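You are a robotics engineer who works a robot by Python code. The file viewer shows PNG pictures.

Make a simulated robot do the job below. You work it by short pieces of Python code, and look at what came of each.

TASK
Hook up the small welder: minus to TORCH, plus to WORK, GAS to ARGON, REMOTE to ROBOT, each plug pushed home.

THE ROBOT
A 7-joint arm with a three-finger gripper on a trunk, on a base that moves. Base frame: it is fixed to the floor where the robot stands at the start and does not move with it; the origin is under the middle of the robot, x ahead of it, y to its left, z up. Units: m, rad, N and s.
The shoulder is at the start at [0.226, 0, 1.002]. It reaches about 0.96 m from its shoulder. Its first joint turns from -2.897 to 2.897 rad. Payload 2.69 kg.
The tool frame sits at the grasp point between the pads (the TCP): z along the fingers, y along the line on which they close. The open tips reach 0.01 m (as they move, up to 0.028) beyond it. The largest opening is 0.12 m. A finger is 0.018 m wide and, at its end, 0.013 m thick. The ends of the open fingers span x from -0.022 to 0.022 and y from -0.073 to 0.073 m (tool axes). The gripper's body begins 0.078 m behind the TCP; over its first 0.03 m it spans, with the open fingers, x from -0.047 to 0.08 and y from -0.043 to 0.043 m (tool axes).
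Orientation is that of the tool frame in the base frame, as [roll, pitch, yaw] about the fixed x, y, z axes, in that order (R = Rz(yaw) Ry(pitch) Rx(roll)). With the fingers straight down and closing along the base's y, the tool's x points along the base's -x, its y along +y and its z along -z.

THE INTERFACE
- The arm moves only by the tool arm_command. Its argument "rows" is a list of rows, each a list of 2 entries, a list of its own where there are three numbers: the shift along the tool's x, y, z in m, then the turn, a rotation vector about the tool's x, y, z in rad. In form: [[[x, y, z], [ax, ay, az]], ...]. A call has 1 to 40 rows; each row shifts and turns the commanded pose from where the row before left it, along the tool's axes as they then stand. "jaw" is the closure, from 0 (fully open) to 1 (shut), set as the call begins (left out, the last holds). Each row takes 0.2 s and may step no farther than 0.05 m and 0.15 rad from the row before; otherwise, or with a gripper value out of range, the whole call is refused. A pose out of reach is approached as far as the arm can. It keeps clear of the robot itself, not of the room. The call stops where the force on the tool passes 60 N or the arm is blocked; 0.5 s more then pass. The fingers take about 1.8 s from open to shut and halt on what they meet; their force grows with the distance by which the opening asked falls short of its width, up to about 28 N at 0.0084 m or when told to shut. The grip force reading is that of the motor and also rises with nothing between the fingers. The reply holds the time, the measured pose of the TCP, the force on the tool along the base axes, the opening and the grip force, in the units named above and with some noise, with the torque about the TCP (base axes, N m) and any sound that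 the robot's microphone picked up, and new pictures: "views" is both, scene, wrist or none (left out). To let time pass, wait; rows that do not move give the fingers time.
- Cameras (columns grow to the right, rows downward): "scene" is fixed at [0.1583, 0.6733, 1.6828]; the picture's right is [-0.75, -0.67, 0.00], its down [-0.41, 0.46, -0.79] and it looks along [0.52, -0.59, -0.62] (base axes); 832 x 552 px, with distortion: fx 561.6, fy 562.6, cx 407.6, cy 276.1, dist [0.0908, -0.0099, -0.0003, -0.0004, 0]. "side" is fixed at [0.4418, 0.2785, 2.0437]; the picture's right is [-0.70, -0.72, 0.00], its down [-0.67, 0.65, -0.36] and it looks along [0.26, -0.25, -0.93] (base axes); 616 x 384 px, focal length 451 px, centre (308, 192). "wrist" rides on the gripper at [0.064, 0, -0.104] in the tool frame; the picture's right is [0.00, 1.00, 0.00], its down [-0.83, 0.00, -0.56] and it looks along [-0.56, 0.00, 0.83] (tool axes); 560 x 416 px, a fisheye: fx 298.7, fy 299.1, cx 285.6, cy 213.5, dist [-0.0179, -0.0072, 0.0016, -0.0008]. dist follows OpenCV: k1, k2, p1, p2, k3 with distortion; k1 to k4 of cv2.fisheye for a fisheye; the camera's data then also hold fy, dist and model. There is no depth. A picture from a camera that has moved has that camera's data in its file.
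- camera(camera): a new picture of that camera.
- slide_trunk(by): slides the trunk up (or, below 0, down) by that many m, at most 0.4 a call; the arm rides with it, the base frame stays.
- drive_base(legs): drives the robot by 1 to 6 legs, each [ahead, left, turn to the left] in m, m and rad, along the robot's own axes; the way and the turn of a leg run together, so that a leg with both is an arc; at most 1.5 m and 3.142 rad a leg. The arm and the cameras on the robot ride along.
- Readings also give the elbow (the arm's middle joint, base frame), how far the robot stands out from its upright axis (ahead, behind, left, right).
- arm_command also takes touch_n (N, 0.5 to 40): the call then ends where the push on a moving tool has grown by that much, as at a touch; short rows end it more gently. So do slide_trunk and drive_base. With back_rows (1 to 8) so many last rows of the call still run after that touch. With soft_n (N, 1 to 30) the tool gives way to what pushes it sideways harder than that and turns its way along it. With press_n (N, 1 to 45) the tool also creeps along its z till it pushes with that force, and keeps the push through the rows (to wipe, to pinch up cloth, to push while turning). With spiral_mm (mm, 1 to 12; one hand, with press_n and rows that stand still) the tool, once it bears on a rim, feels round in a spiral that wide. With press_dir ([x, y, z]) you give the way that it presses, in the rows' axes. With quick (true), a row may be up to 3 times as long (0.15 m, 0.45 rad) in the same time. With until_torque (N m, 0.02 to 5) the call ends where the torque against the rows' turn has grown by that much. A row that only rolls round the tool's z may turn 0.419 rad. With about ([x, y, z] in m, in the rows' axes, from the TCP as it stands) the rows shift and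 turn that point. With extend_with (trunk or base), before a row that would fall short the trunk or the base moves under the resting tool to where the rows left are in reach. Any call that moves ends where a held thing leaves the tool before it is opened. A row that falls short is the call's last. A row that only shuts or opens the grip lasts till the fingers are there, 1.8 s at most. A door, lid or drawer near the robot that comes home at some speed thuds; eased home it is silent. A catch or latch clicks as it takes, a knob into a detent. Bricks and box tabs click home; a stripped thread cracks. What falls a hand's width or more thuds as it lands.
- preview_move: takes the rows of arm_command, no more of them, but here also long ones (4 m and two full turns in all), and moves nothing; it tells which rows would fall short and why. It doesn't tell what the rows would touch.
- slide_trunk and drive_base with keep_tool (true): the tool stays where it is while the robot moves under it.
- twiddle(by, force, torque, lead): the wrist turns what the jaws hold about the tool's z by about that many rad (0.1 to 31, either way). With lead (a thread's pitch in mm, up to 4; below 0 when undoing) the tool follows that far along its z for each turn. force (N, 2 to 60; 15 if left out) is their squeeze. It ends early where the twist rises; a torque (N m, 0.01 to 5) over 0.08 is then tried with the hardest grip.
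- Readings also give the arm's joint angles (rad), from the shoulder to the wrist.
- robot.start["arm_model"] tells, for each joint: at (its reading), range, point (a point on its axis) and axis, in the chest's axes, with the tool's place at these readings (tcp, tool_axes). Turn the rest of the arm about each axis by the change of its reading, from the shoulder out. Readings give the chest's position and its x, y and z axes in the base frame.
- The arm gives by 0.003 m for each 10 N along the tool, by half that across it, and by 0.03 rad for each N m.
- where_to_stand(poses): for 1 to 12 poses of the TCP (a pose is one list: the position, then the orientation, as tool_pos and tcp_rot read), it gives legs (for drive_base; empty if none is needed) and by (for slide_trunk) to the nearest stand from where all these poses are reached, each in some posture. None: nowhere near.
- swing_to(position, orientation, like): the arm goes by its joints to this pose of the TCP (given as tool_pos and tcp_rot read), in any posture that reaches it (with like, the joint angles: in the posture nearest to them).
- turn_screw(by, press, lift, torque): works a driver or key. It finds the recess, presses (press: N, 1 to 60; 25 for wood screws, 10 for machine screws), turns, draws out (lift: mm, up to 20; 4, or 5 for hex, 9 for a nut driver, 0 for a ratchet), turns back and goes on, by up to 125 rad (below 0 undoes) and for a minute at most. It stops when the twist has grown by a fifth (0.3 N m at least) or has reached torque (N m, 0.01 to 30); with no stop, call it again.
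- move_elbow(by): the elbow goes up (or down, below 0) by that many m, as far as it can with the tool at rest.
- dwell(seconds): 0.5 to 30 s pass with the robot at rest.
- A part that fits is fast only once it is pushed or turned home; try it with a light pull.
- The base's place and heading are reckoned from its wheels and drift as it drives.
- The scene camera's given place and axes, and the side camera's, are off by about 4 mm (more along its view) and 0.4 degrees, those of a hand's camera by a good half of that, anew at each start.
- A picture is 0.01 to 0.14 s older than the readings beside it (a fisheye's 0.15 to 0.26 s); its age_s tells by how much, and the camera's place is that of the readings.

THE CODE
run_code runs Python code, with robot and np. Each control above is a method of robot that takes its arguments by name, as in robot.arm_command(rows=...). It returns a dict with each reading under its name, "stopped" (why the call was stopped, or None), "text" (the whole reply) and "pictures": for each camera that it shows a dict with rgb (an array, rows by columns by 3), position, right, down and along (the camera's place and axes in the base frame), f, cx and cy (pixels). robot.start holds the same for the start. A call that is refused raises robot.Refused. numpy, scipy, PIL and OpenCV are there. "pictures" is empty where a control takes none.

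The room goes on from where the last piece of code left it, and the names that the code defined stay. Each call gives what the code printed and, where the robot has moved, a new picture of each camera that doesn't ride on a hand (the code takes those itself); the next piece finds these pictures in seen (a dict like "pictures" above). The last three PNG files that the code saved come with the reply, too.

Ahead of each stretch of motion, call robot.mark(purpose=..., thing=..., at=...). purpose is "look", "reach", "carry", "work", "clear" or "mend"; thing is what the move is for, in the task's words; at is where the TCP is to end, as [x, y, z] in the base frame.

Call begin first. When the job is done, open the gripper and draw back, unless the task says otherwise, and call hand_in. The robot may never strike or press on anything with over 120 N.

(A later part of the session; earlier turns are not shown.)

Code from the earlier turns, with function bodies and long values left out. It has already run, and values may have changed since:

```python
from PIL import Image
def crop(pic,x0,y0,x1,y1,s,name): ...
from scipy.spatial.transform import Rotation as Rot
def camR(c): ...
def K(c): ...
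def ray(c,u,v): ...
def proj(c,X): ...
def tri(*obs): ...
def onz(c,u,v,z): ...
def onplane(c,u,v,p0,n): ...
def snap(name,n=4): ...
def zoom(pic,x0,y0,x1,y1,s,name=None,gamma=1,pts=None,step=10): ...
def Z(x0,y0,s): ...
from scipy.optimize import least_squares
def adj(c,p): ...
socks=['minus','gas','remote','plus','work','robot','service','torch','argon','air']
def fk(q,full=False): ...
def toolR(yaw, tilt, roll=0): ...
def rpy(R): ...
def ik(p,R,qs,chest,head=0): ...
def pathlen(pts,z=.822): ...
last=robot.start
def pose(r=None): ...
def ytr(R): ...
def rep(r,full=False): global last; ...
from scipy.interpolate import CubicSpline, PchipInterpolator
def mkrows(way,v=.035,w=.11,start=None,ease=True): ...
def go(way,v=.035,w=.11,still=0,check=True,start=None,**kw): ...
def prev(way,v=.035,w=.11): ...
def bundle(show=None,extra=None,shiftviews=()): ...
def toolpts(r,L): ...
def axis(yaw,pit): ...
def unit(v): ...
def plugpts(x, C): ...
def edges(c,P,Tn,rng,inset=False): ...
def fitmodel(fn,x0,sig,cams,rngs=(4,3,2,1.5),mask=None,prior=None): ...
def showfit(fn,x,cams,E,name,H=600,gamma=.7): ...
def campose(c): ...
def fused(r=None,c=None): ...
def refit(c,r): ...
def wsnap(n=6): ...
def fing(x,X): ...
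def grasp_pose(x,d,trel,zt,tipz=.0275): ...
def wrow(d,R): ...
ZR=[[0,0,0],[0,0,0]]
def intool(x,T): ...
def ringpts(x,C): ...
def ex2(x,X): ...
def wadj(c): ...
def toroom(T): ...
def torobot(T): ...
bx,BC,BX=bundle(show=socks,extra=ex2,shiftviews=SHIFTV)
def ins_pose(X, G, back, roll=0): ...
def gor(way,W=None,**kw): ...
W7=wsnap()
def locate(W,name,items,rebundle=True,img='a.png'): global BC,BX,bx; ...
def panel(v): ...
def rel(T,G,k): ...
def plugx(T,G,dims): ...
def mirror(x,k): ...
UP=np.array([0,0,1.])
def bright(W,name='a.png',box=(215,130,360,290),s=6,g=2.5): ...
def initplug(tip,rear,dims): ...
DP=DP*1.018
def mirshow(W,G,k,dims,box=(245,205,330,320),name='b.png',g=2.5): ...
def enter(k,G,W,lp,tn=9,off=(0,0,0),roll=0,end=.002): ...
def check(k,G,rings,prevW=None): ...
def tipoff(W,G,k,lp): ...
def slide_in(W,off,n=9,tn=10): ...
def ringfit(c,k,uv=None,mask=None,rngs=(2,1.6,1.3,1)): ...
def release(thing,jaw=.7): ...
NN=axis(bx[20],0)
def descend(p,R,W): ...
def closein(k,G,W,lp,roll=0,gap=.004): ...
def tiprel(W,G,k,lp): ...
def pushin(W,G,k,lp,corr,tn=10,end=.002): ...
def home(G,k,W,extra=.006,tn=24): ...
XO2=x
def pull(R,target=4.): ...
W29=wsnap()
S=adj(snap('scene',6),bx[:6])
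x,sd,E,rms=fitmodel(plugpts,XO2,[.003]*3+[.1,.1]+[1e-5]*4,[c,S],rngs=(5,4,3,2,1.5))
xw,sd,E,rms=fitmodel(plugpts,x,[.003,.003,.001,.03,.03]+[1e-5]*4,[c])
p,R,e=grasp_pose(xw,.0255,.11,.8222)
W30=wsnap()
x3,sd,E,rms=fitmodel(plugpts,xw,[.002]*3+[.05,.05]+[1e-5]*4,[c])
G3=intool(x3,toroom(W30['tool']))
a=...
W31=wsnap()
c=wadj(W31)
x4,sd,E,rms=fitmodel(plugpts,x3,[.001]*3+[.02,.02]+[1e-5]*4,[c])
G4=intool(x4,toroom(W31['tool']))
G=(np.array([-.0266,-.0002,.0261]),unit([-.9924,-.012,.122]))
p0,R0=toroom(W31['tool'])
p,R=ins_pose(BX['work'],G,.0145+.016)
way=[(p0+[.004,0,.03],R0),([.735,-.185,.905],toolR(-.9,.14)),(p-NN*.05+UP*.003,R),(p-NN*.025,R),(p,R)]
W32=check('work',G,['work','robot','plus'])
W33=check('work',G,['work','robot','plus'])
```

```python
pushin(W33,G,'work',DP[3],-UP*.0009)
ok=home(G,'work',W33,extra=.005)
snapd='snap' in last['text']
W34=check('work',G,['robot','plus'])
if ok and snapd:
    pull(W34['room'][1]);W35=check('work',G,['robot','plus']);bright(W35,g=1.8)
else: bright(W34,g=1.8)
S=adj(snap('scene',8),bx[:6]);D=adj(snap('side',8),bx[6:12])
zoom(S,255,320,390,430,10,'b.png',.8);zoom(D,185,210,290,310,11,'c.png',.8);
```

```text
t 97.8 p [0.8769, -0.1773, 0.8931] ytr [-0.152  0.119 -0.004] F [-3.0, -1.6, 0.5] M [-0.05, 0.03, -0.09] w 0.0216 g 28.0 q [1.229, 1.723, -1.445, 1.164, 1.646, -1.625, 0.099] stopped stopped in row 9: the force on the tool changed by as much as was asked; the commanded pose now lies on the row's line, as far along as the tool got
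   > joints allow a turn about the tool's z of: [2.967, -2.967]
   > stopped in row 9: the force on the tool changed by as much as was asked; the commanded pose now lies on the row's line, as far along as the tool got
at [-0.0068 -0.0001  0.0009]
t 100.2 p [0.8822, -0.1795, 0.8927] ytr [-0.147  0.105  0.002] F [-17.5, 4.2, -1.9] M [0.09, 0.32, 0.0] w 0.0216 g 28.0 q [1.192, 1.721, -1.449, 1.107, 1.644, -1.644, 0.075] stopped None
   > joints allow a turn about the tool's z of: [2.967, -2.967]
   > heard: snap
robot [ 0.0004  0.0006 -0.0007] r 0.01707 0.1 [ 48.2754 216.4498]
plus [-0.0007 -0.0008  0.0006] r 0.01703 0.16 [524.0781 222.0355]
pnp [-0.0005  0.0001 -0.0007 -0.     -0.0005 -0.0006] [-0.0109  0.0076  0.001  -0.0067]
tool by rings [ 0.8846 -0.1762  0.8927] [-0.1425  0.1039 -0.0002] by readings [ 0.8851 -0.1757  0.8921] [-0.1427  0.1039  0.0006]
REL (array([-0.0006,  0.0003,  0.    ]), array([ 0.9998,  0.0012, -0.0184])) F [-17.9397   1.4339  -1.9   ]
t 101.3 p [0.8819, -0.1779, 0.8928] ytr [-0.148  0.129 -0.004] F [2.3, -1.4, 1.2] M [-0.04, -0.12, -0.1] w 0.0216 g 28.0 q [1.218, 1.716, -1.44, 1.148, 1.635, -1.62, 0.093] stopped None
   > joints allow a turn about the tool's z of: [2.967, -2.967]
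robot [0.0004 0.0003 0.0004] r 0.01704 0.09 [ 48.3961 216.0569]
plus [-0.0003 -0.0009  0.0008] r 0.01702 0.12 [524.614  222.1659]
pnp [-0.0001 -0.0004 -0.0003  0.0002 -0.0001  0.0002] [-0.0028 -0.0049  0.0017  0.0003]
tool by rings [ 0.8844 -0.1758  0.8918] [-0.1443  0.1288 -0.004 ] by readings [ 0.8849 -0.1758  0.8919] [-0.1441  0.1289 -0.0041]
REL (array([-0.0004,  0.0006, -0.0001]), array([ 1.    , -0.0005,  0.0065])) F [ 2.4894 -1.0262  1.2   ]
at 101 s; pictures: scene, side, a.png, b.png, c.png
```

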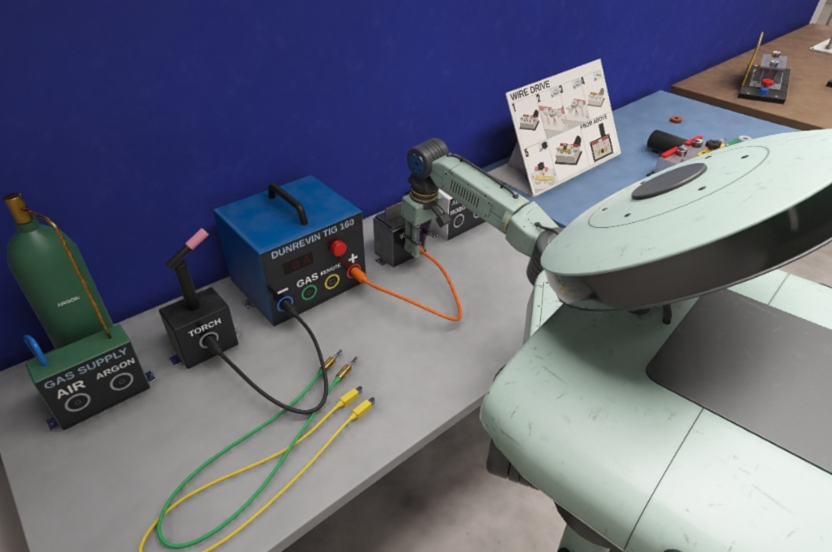

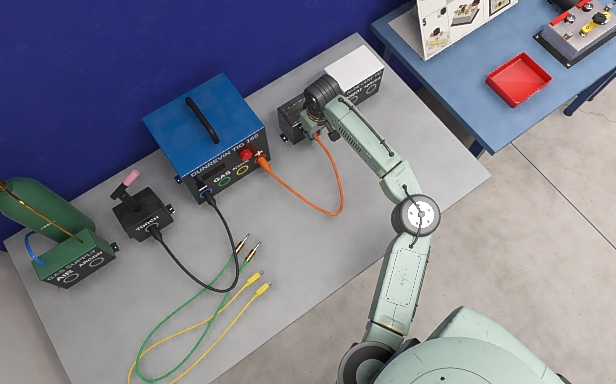

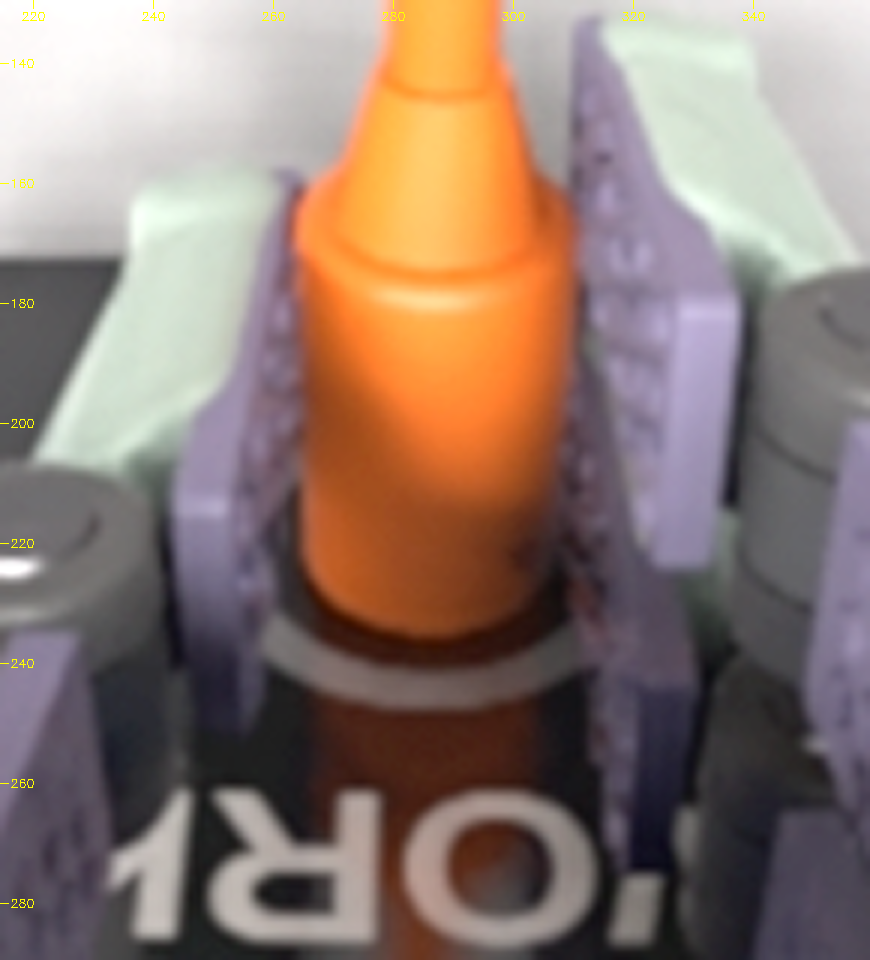

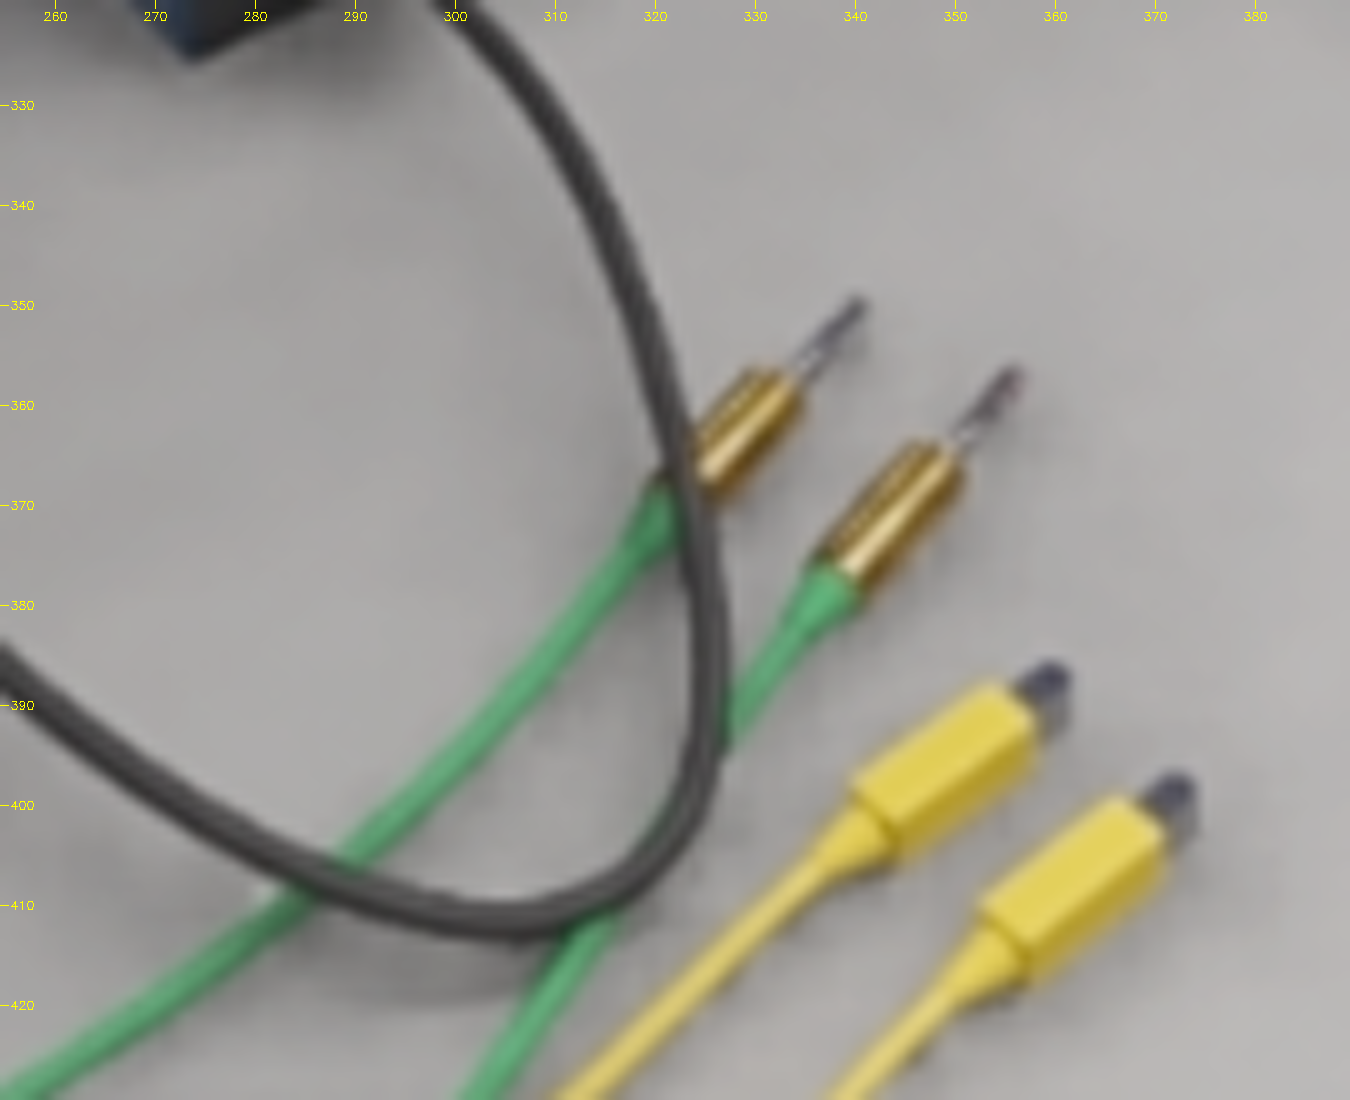

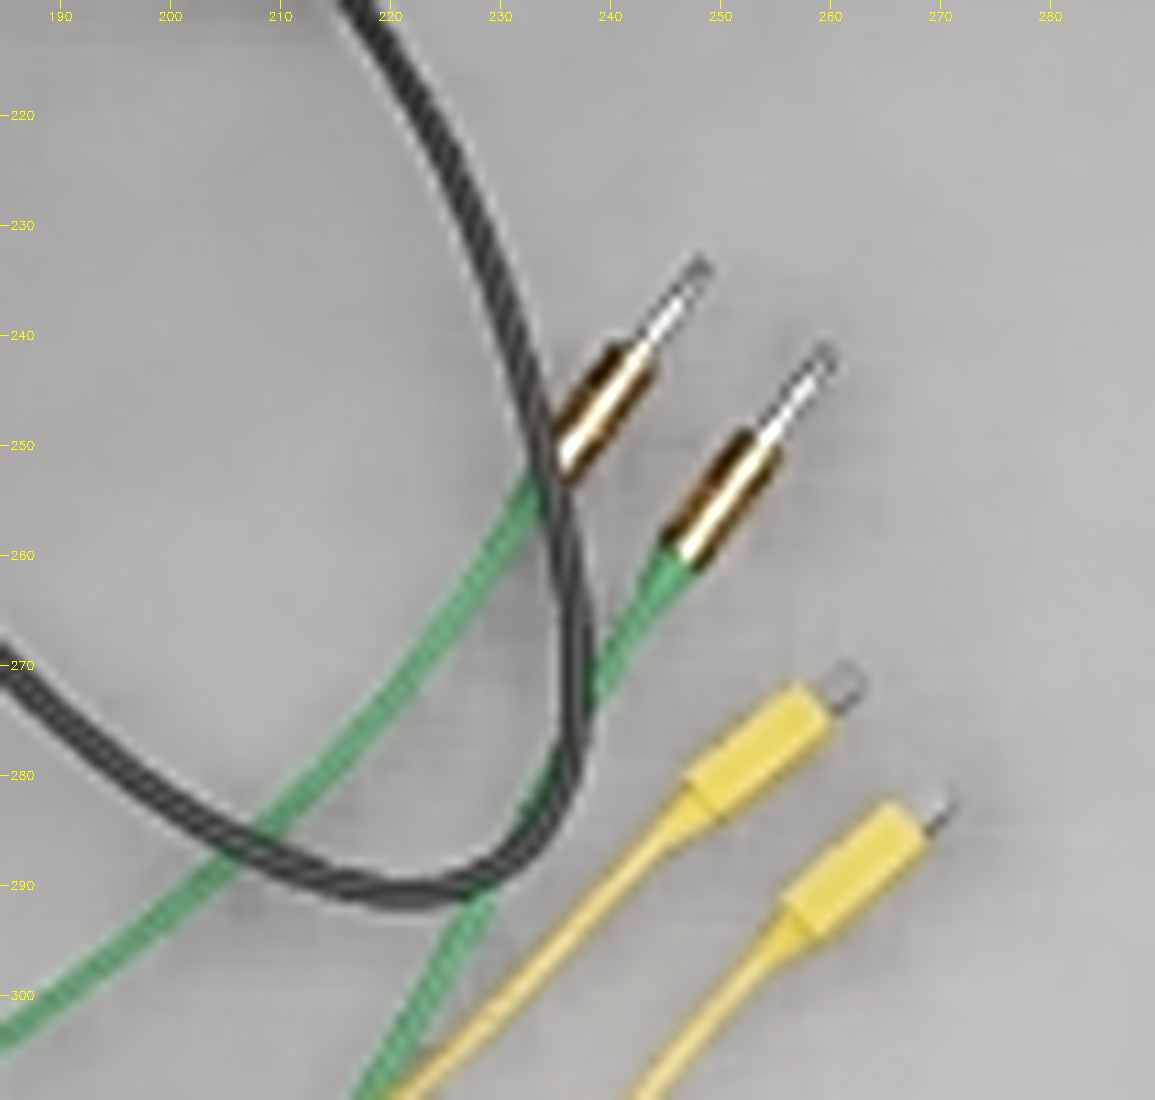

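```python
XG=[];ims=[]
for a,b in(('g1tip','g1c'),('g2tip','g2c')):
    cs=[BC['W6'],BC['W5'],BC['S'],BC['D']]
    x0=initplug(BX[a],BX[b],[.0068,.034,.0024,.029])
    x,sd,E,rms=fitmodel(plugpts,x0,[.003]*3+[.1,.1,.001,.003,.0005,.003],cs,rngs=(2.5,2,1.5,1.2));print(x,sd,rms);XG.append(x);ims.append(showfit(plugpts,x,cs,E,None,450))
Image.fromarray(np.vstack(ims)).save('a.png')
zs,zd=Z(255,320,10),Z(185,210,11)
cs_=np.array([zs(*p) for p in((455,0),(540,90),(610,230),(660,380),(690,490),(708,600),(711,700),(695,800),(640,880),(540,920),(400,900),(200,810),(0,665))])
cd_=[zd(*p) for p in((352,0),(425,115),(485,250),(530,390),(560,510),(576,620),(574,740),(540,835),(460,890),(350,885),(200,820),(0,660))]
from scipy.interpolate import interp1d
cc=CubicSpline(np.arange(len(cs_)),cs_)(np.linspace(-.5,len(cs_)-.5,1500))
for uv in cd_:
    zz_=np.arange(.82,.88,.0005);Xs=np.array([onz(D,*uv,z) for z in zz_]);dd=np.linalg.norm(proj(S,Xs)[:,None]-cc[None],axis=2).min(1)
    X=Xs[dd.argmin()];a=axis(XG[0][3],0);print(X,round(dd.min(),2),'along,left',round((X-XG[0][:3])@a,4),round((X-XG[0][:3])@[-a[1],a[0],0],4))
```

```text
[ 0.8034  0.1827  0.828  -1.3756  0.0236  0.0073  0.0348  0.0011  0.0285] [0.0001 0.0001 0.0002 0.0044 0.0086 0.0001 0.0002 0.0001 0.0003] 0.398342191739322
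[ 0.7641  0.1747  0.8284 -1.378   0.0343  0.0073  0.0348  0.0012  0.0285] [0.0001 0.0001 0.0002 0.0035 0.0068 0.0001 0.0002 0.0001 0.0002] 0.4053457189393421
[0.9094 0.1754 0.8675] 0.05 along,left 0.0277 0.1026
[0.8719 0.1825 0.8725] 0.06 along,left 0.0135 0.0672
[0.8377 0.194  0.8655] 0.02 along,left -0.0044 0.0359
[0.8065 0.2087 0.855 ] 0.05 along,left -0.0249 0.0081
[0.7809 0.2228 0.8475] 0.03 along,left -0.0437 -0.0142
[0.7595 0.2377 0.841 ] 0.0 along,left -0.0625 -0.0324
[0.7394 0.2572 0.8345] 0.0 along,left -0.0855 -0.0483
[0.7281 0.2782 0.8335] 0.03 along,left -0.1083 -0.0553
[0.7312 0.3005 0.8355] 0.01 along,left -0.1296 -0.0479
[0.7491 0.3184 0.8415] 0.03 along,left -0.1436 -0.0269
[0.7834 0.3336 0.851 ] 0.11 along,left -0.1519 0.0097
[0.8421 0.3427 0.865 ] 0.05 along,left -0.1494 0.069
at 101 s; pictures: a.png
```

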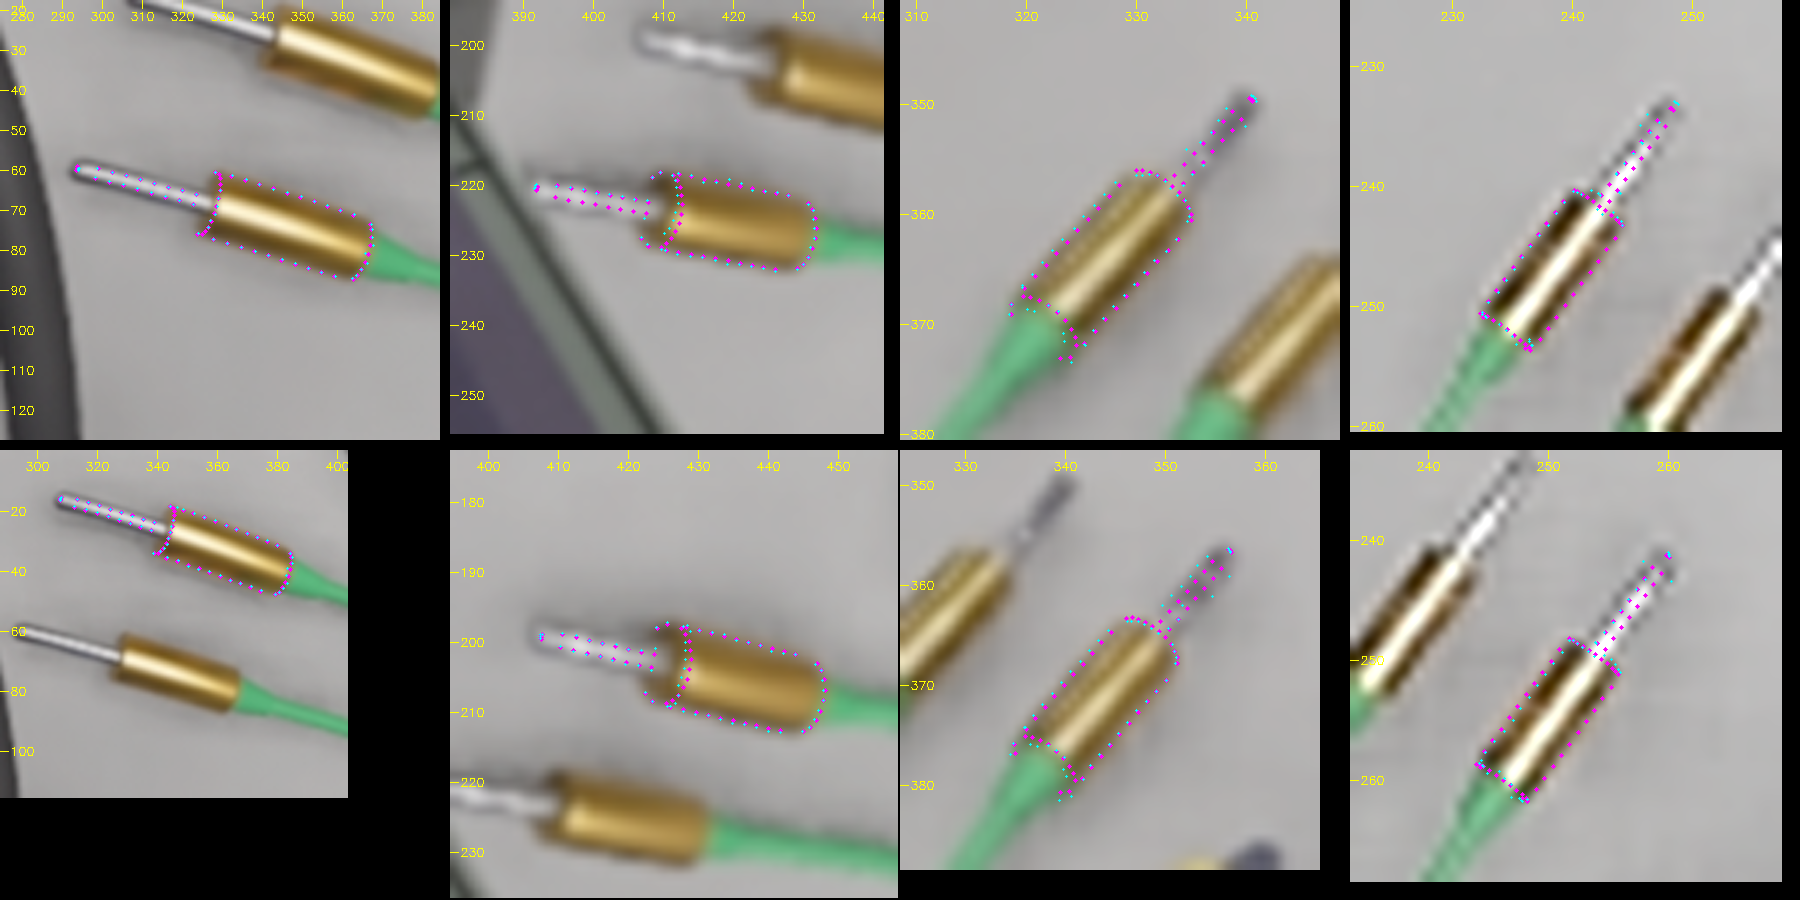

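```python
DG=np.array([.0073,.035,.003,.0293])
x,sd,E,rms=fitmodel(plugpts,np.r_[XG[0][:5],XG[0][5:]],[.002,.002,.0005,.05,.02]+[1e-5]*4,[S,D]);print(x,rms)
XG1=np.r_[x[:5],DG]
p,R2,e=grasp_pose(XG1,.028,.18,.8205);print(p,e);ag=axis(XG1[3],0)
w0=release('orange plug in WORK',jaw=.74)
way=[w0,([.84,-.09,.96],toolR(-.55,.16)),(p+ag*.06+UP*.04,R2)]
prev([torobot(t) for t in way+[(p,R2)]])
robot.mark(purpose='reach',thing='gas hose, plug for GAS',at=torobot((p,R2))[0].tolist())
gor(way,v=.03,w=.13,still=2)
W36=wsnap();c=wadj(W36)
zoom(W36,0,0,560,416,2,'a.png',.8,proj(c,plugpts(XG1,c['position'])[0]),step=50);
```

```text
[ 0.805   0.1821  0.827  -1.3856  0.0946  0.0073  0.0348  0.0011  0.0285] 0.663298158347967
[0.7984 0.2174 0.8529] 0.029733862646141286
t 101.9 p [0.881, -0.1776, 0.8909] ytr [-0.148  0.123  0.002] F [0.2, 0.6, -0.7] M [-0.02, 0.0, 0.02] w 0.0317 g 0.1 q [1.218, 1.716, -1.438, 1.145, 1.641, -1.627, 0.089] stopped None
   > mean force: [1.06, -0.59, 0.79]
   > joints allow a turn about the tool's z of: [2.967, -2.967]
16 every row is in reach
t 105.4 p [0.8081, 0.1546, 0.891] ytr [-1.39   0.281 -0.002] F [0.8, 0.2, 0.4] M [-0.01, -0.01, 0.01] w 0.0317 g 0.1 q [0.974, 1.925, -1.504, 1.934, 1.726, -1.703, 2.34] stopped None
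   > mean force: [-0.21, 0.03, -0.08]
   > joints allow a turn about the tool's z of: [0.698, -5.236]
at 105 s; pictures: scene, side, a.png
```

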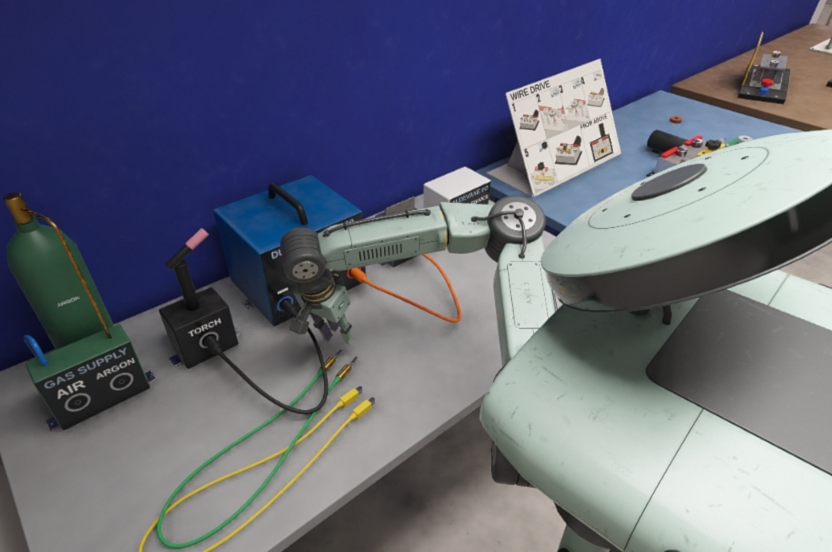

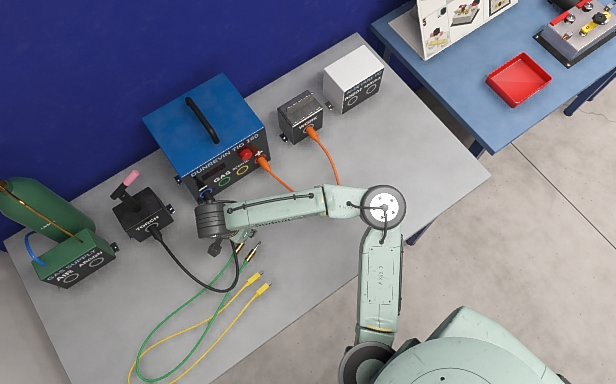

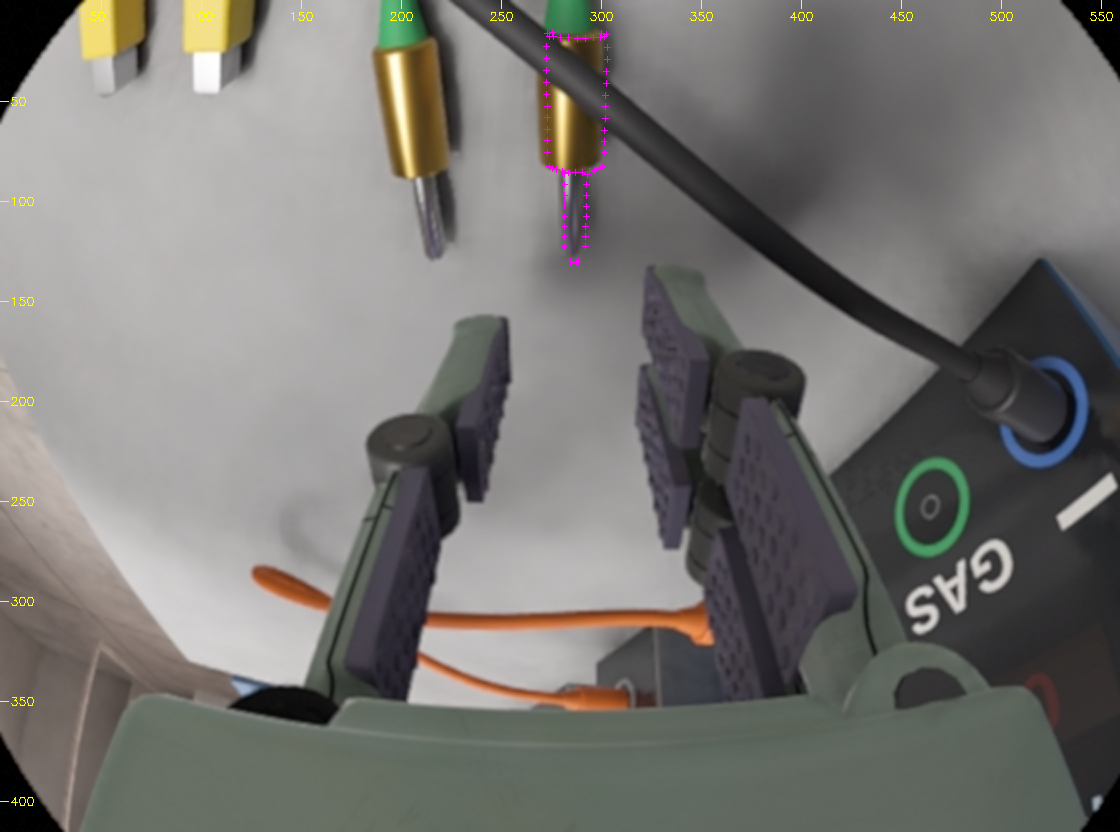

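```python
locate(W36,'',[('gas',None),('minus',None)],False,None)
c=W36['cam']
def nopin(c_,P):
    m=np.ones(len(P),bool)
    if c_ is not c: m[44:60]=False
    return m
cs=[c,BC['W6'],BC['W5'],BC['S'],BC['D']]
x2,sd,E,rms=fitmodel(plugpts,np.r_[XG[1][:5],DG],[.003]*3+[.1,.1,.001,.003,.0005,.003],cs,rngs=(3,2,1.5,1.2),mask=nopin);print(x2,sd,rms)
a=showfit(plugpts,x2,cs[:1],E[:1],None,850)
def nocable(c_,P):
    uv=proj(c_,P);return np.abs(uv[:,1]-(39+(uv[:,0]-285)*.72))>13
x1,sd,E,rms=fitmodel(plugpts,np.r_[XG1[0]-.001,XG1[1],x2[2],XG1[3],.02,x2[5:]],[.003,.003,.0005,.1,.02]+[1e-5]*4,[c],rngs=(3,2,1.5,1.2),mask=nocable);print(x1,sd,rms)
Image.fromarray(np.hstack([a,showfit(plugpts,x1,[c],E,None,850)])).save('a.png')
zoom(W36,30,0,140,60,14,'b.png',1);
```

```text
gas [ 0.0005 -0.0005 -0.0005] r 0.01709 0.08 [464.8376 252.9006]
minus [-0.0005 -0.      0.0004] r 0.01706 0.17 [520.7111 205.0799]
pnp [-0.0005 -0.0003 -0.0006 -0.0018  0.0003 -0.0012] [ 0.0684  0.1507 -0.0693 -0.1294]
tool by rings [0.809  0.1579 0.8912] [-1.3835  0.2816 -0.0015] by readings [0.8095 0.1575 0.8908] [-1.3845  0.2798 -0.0007]
[ 0.7643  0.1752  0.8277 -1.3664  0.0248  0.0077  0.0344  0.0032  0.0286] [0.0001 0.0001 0.0001 0.0027 0.0057 0.0001 0.0001 0.0001 0.0002] 0.4357356573832581
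[ 0.8027  0.1832  0.8281 -1.3793  0.038   0.0077  0.0344  0.0032  0.0286] [0.0001 0.0003 0.0005 0.0039 0.0131 0.     0.     0.     0.    ] 0.522315563020991
at 105 s; pictures: a.png, b.png
```

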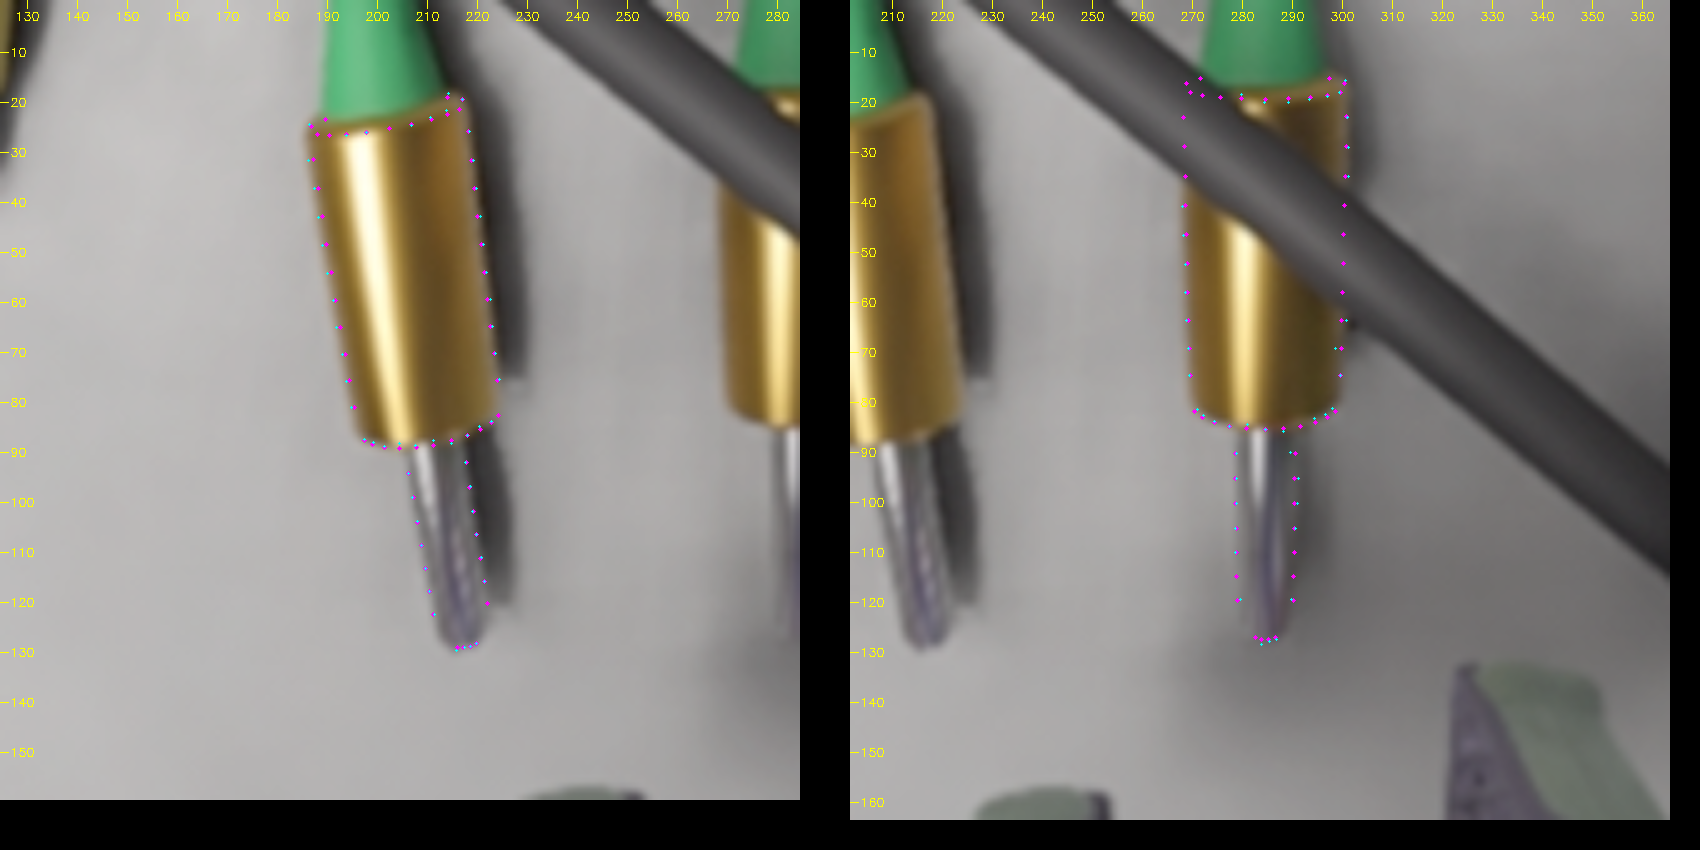

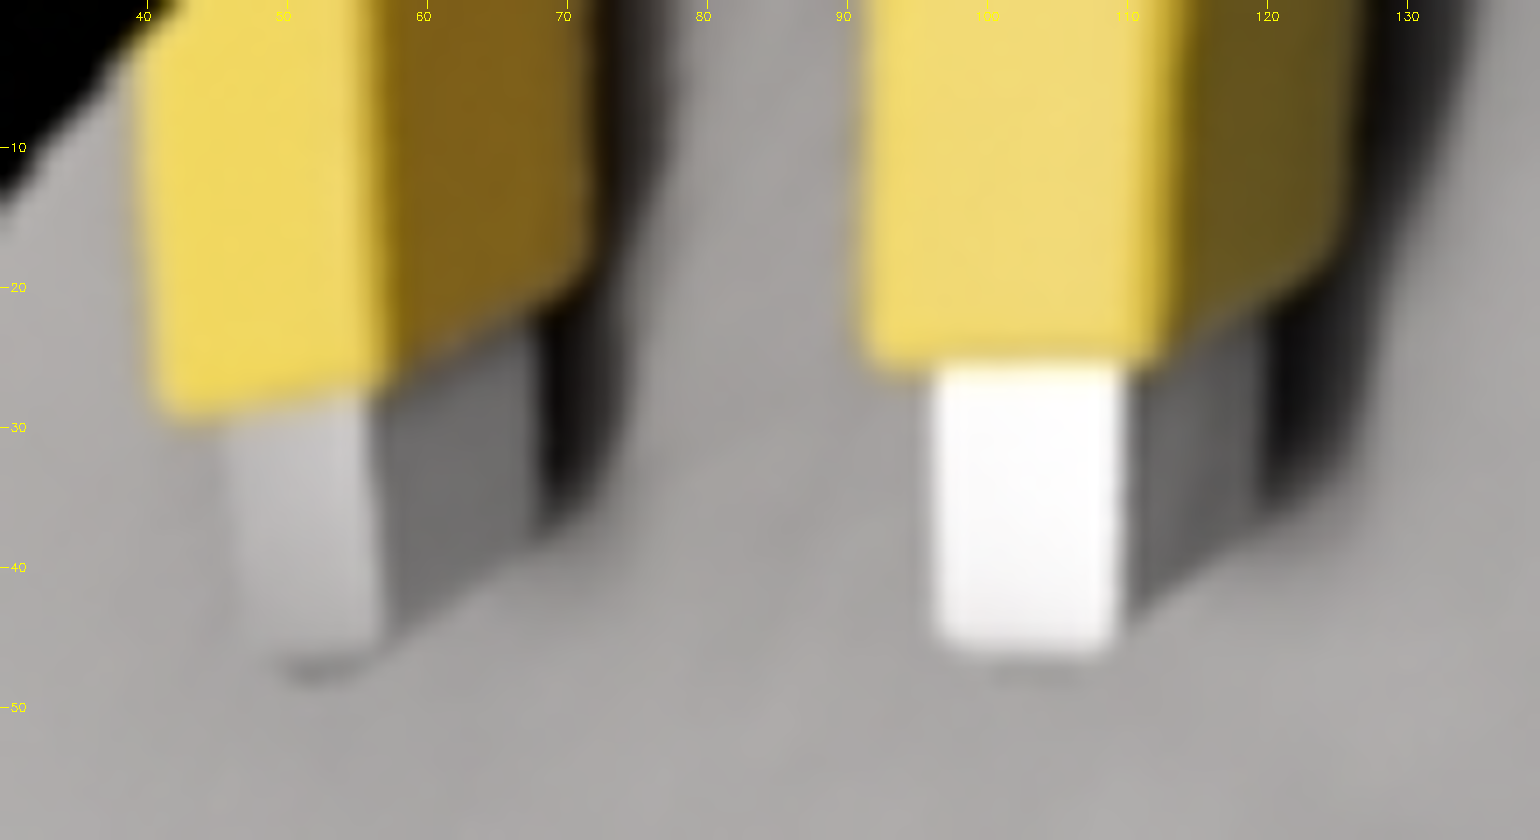

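```python
DG=x2[5:9].copy();XG1=x1;XG2=x2
def boxR(yaw,pit,rol): return Rot.from_euler('ZYX',[yaw,-pit,rol]).as_matrix()
zy=Z(30,0,14)
for yaw,pts in((-1.62,[(862,368),(1168,362),(1345,250),(934,648),(1122,648),(1260,512)]),(-1.58,[(160,425),(395,385),(595,272),(240,680),(385,645),(545,530)])):
    uv=np.array([zy(*p) for p in pts])
    def f(v):
        X,Y,w,h,tw,th_,lt,yw=v;R=boxR(yw,0,0);S_=np.array([X,Y,.8197+h/2])
        L=np.array([[0,-w/2,h/2],[0,w/2,h/2],[0,w/2,-h/2],[lt,-tw/2,th_/2],[lt,tw/2,th_/2],[lt,tw/2,-th_/2]])
        return (proj(c,S_+L@R.T)-uv).ravel()
    s=least_squares(f,[.7,.21,.014,.014,.008,.011,.012,yaw],x_scale=.001);print(s.x,s.fun.round(1))
zr=Z(0,0,1)
zoom(W7,90,222,146,276,16,'a.png',.6)
for uv in((111.2,241.6),(127.7,242.8),(123,255),(106.8,253.8)): print(panel(onplane(BC['W7'],*uv,BX['remote'],NN)-BX['remote']))
for uv in((538.7,205),(544.7,214.3),(534,225),(529,216)): print(panel(onplane(BC['W22'],*uv,BX['robot'],NN)-BX['robot']))
```

```text
[ 0.7051  0.2104  0.0137  0.0147  0.0082  0.0135  0.0117 -1.6255] [-0.1  0.1 -0.1 -0.3 -0.   0.2  0.1 -0.4 -0.7 -0.5  0.8  1. ]
[ 0.6674  0.213   0.014   0.0142  0.0083  0.0129  0.012  -1.5863] [-0.3  0.1 -0.  -0.1 -0.3  0.   0.2 -0.8 -0.2  0.3  0.6  0.4]
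[ 0.     -0.0083 -0.0059]
[-0.      0.0069 -0.0056]
[-0.      0.0068  0.0052]
[ 0.     -0.0077  0.0052]
[-0.      0.0067 -0.0055]
[0.     0.0074 0.0052]
[ 0.     -0.0071  0.0051]
[ 0.     -0.0074 -0.005 ]
at 105 s; pictures: a.png
```

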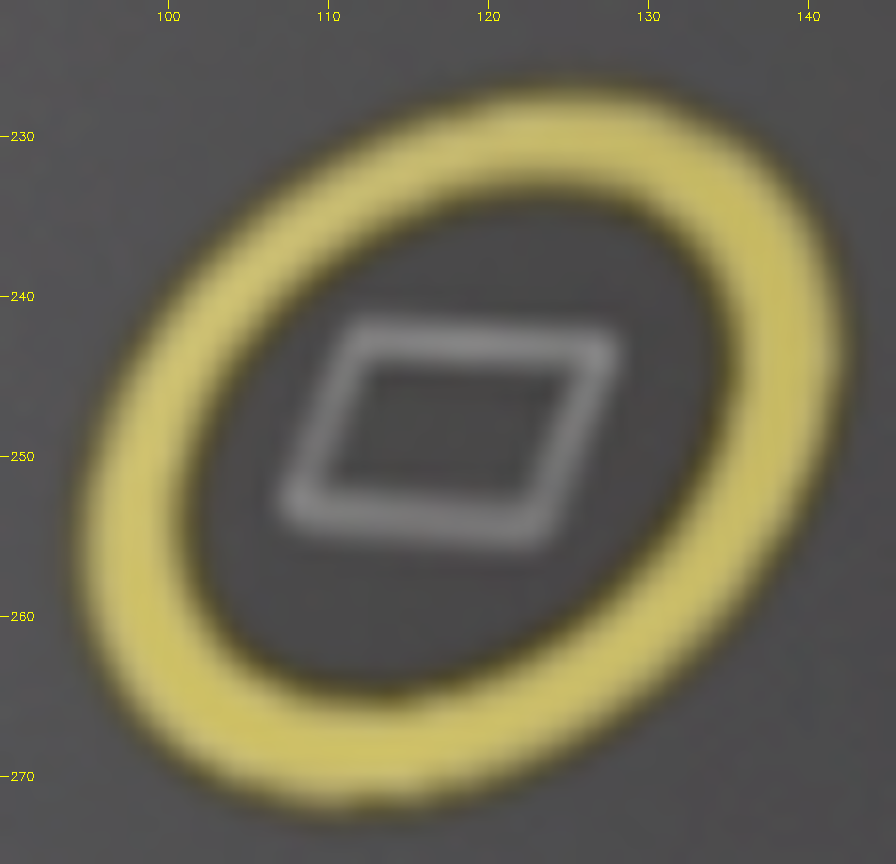

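```python
XG1[4]=.028
p,R,e=grasp_pose(XG1,.0285,.18,.8205);print(p,e);ag=axis(XG1[3],0)
way=[(p+ag*.058+UP*.016,R),(p+ag*.045+UP*.005,R),(p+ag*.005+UP*.004,R),(p+UP*.003,R)]
rep(robot.arm_command(rows=mkrows(way,v=.005,w=.03,start=W36['room'],ease=False)+[ZR],jaw=.79,touch_n=6))
W37=wsnap();c=wadj(W37);print(toroom(W37['tool'])[0]-p)
zoom(W37,0,0,560,416,2,'a.png',.8,proj(c,plugpts(XG1,c['position'])[0]),step=50)
x3,sd,E,rms=fitmodel(plugpts,XG1,[.002,.002,.001]+[.05,.03]+[1e-5]*4,[c]);G3=intool(x3,toroom(W37['tool']));print(x3,rms,G3)
showfit(plugpts,x3,[c],E,'b.png',1000);
```

```text
[0.7963 0.2163 0.852 ] 0.02520687608713234
t 109.5 p [0.7945, 0.2135, 0.8581] ytr [-1.388  0.205 -0.002] F [1.4, -1.8, 0.0] M [0.01, 0.0, -0.07] w 0.0257 g 0.2 q [0.887, 1.861, -1.531, 1.983, 1.728, -1.653, 2.473] stopped None
   > joints allow a turn about the tool's z of: [0.524, -5.411]
[-0.0004 -0.0005  0.0051]
[ 0.8026  0.1848  0.8282 -1.3805  0.0038  0.0077  0.0344  0.0032  0.0286] 0.5203712526431699 (array([-0.0252,  0.0007,  0.0347]), array([-0.9799,  0.0005,  0.1996]))
at 110 s; pictures: scene, side, a.png, b.png
```

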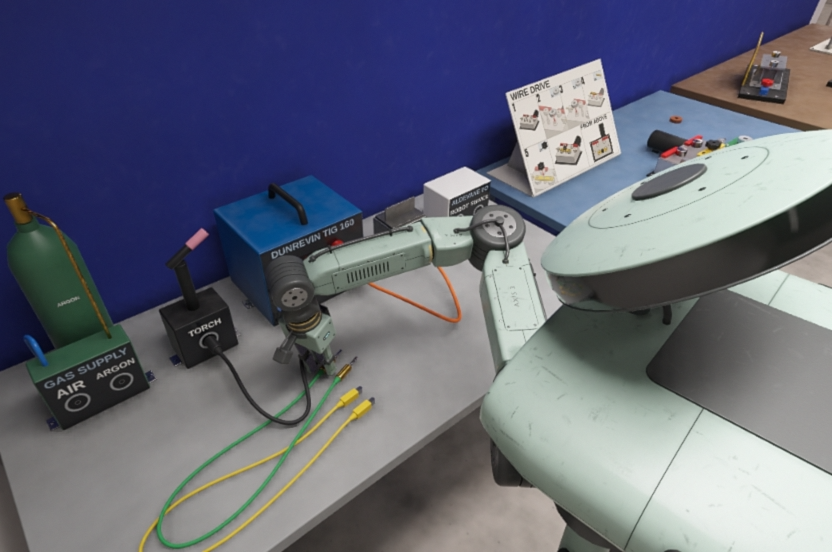

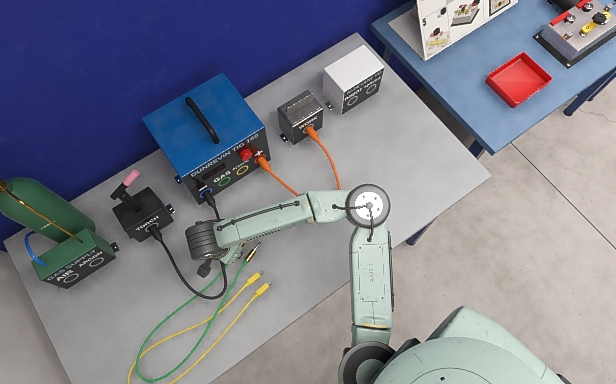

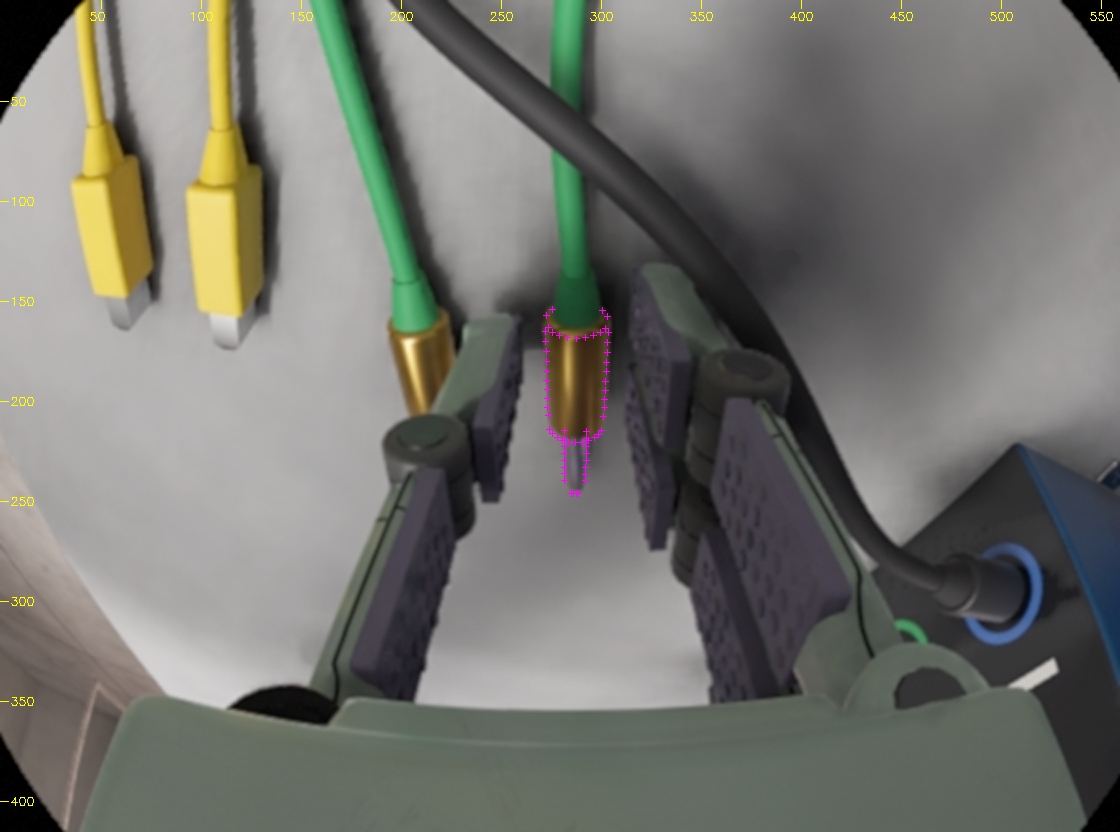

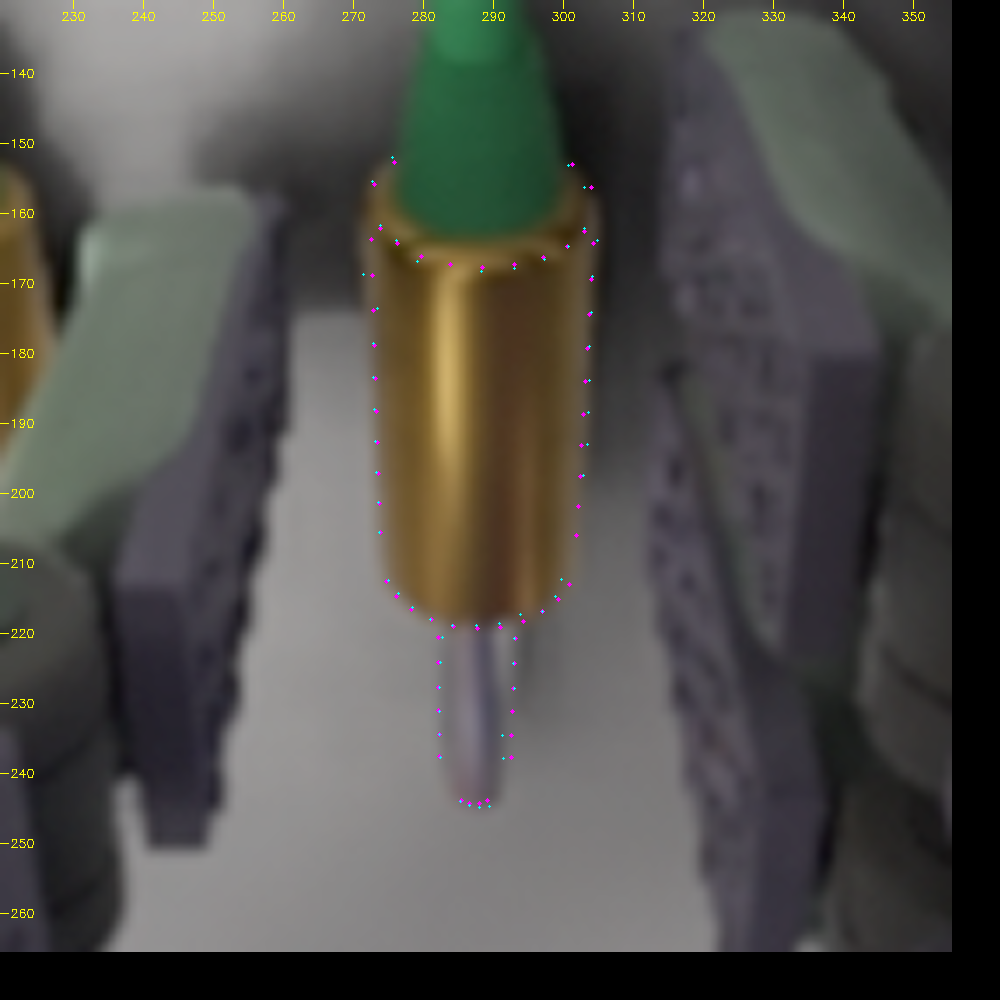

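```python
R=toroom(W37['tool'])[1]
rows=[wrow(-ag*.0008-UP*.0015,R)]*2+[wrow(-UP*.0008,R)]*7+[wrow(UP*.0005,R)]
rep(robot.arm_command(rows=rows,touch_n=2.5,back_rows=1))
W38=wsnap();c=wadj(W38);T0=toroom(W38['tool']);print('zt',(T0[0]+T0[1]@[.022,0,.0275])[2])
x3,sd,E,rms=fitmodel(plugpts,x3,[.002,.002,.001]+[.05,.03]+[1e-5]*4,[c]);G3=intool(x3,T0);print(x3,rms,G3)
a=showfit(plugpts,x3,[c],E,None,800)
rep(robot.arm_command(rows=[ZR],jaw=1))
W39=wsnap();c=wadj(W39)
x4,sd,E,rms=fitmodel(plugpts,x3,[.001]*3+[.02,.02]+[1e-5]*4,[c]);G4=intool(x4,toroom(W39['tool']));print(x4,rms,G4)
Image.fromarray(np.hstack([a,showfit(plugpts,x4,[c],E,None,800)])).save('a.png')
```

```text
t 111.7 p [0.7951, 0.2161, 0.8532] ytr [-1.384  0.202  0.001] F [0.3, -1.5, -0.7] M [0.03, 0.0, -0.05] w 0.0257 g 0.2 q [0.883, 1.854, -1.538, 1.986, 1.719, -1.648, 2.482] stopped None
   > joints allow a turn about the tool's z of: [0.524, -5.411]
   > a touch in row 7; it went on from row 10
zt 0.820943059128737
[ 0.8025  0.1847  0.8286 -1.3732 -0.0194  0.0077  0.0344  0.0032  0.0286] 0.4687925799368917 (array([-0.0287,  0.0005,  0.03  ]), array([-0.9756,  0.0074,  0.2196]))
t 112.5 p [0.7952, 0.2158, 0.8533] ytr [-1.389  0.202 -0.001] F [0.7, -1.9, 1.0] M [-0.01, 0.0, -0.06] w 0.0158 g 27.3 q [0.883, 1.854, -1.538, 1.986, 1.719, -1.648, 2.482] stopped None
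   > mean force: [0.37, -1.62, 0.51]
   > joints allow a turn about the tool's z of: [0.524, -5.411]
[ 0.8029  0.183   0.8279 -1.3755  0.0304  0.0077  0.0344  0.0032  0.0286] 0.6439675497262475 (array([-0.0301,  0.0006,  0.0311]), array([-0.9853,  0.0072,  0.1707]))
at 113 s; pictures: scene, side, a.png
```

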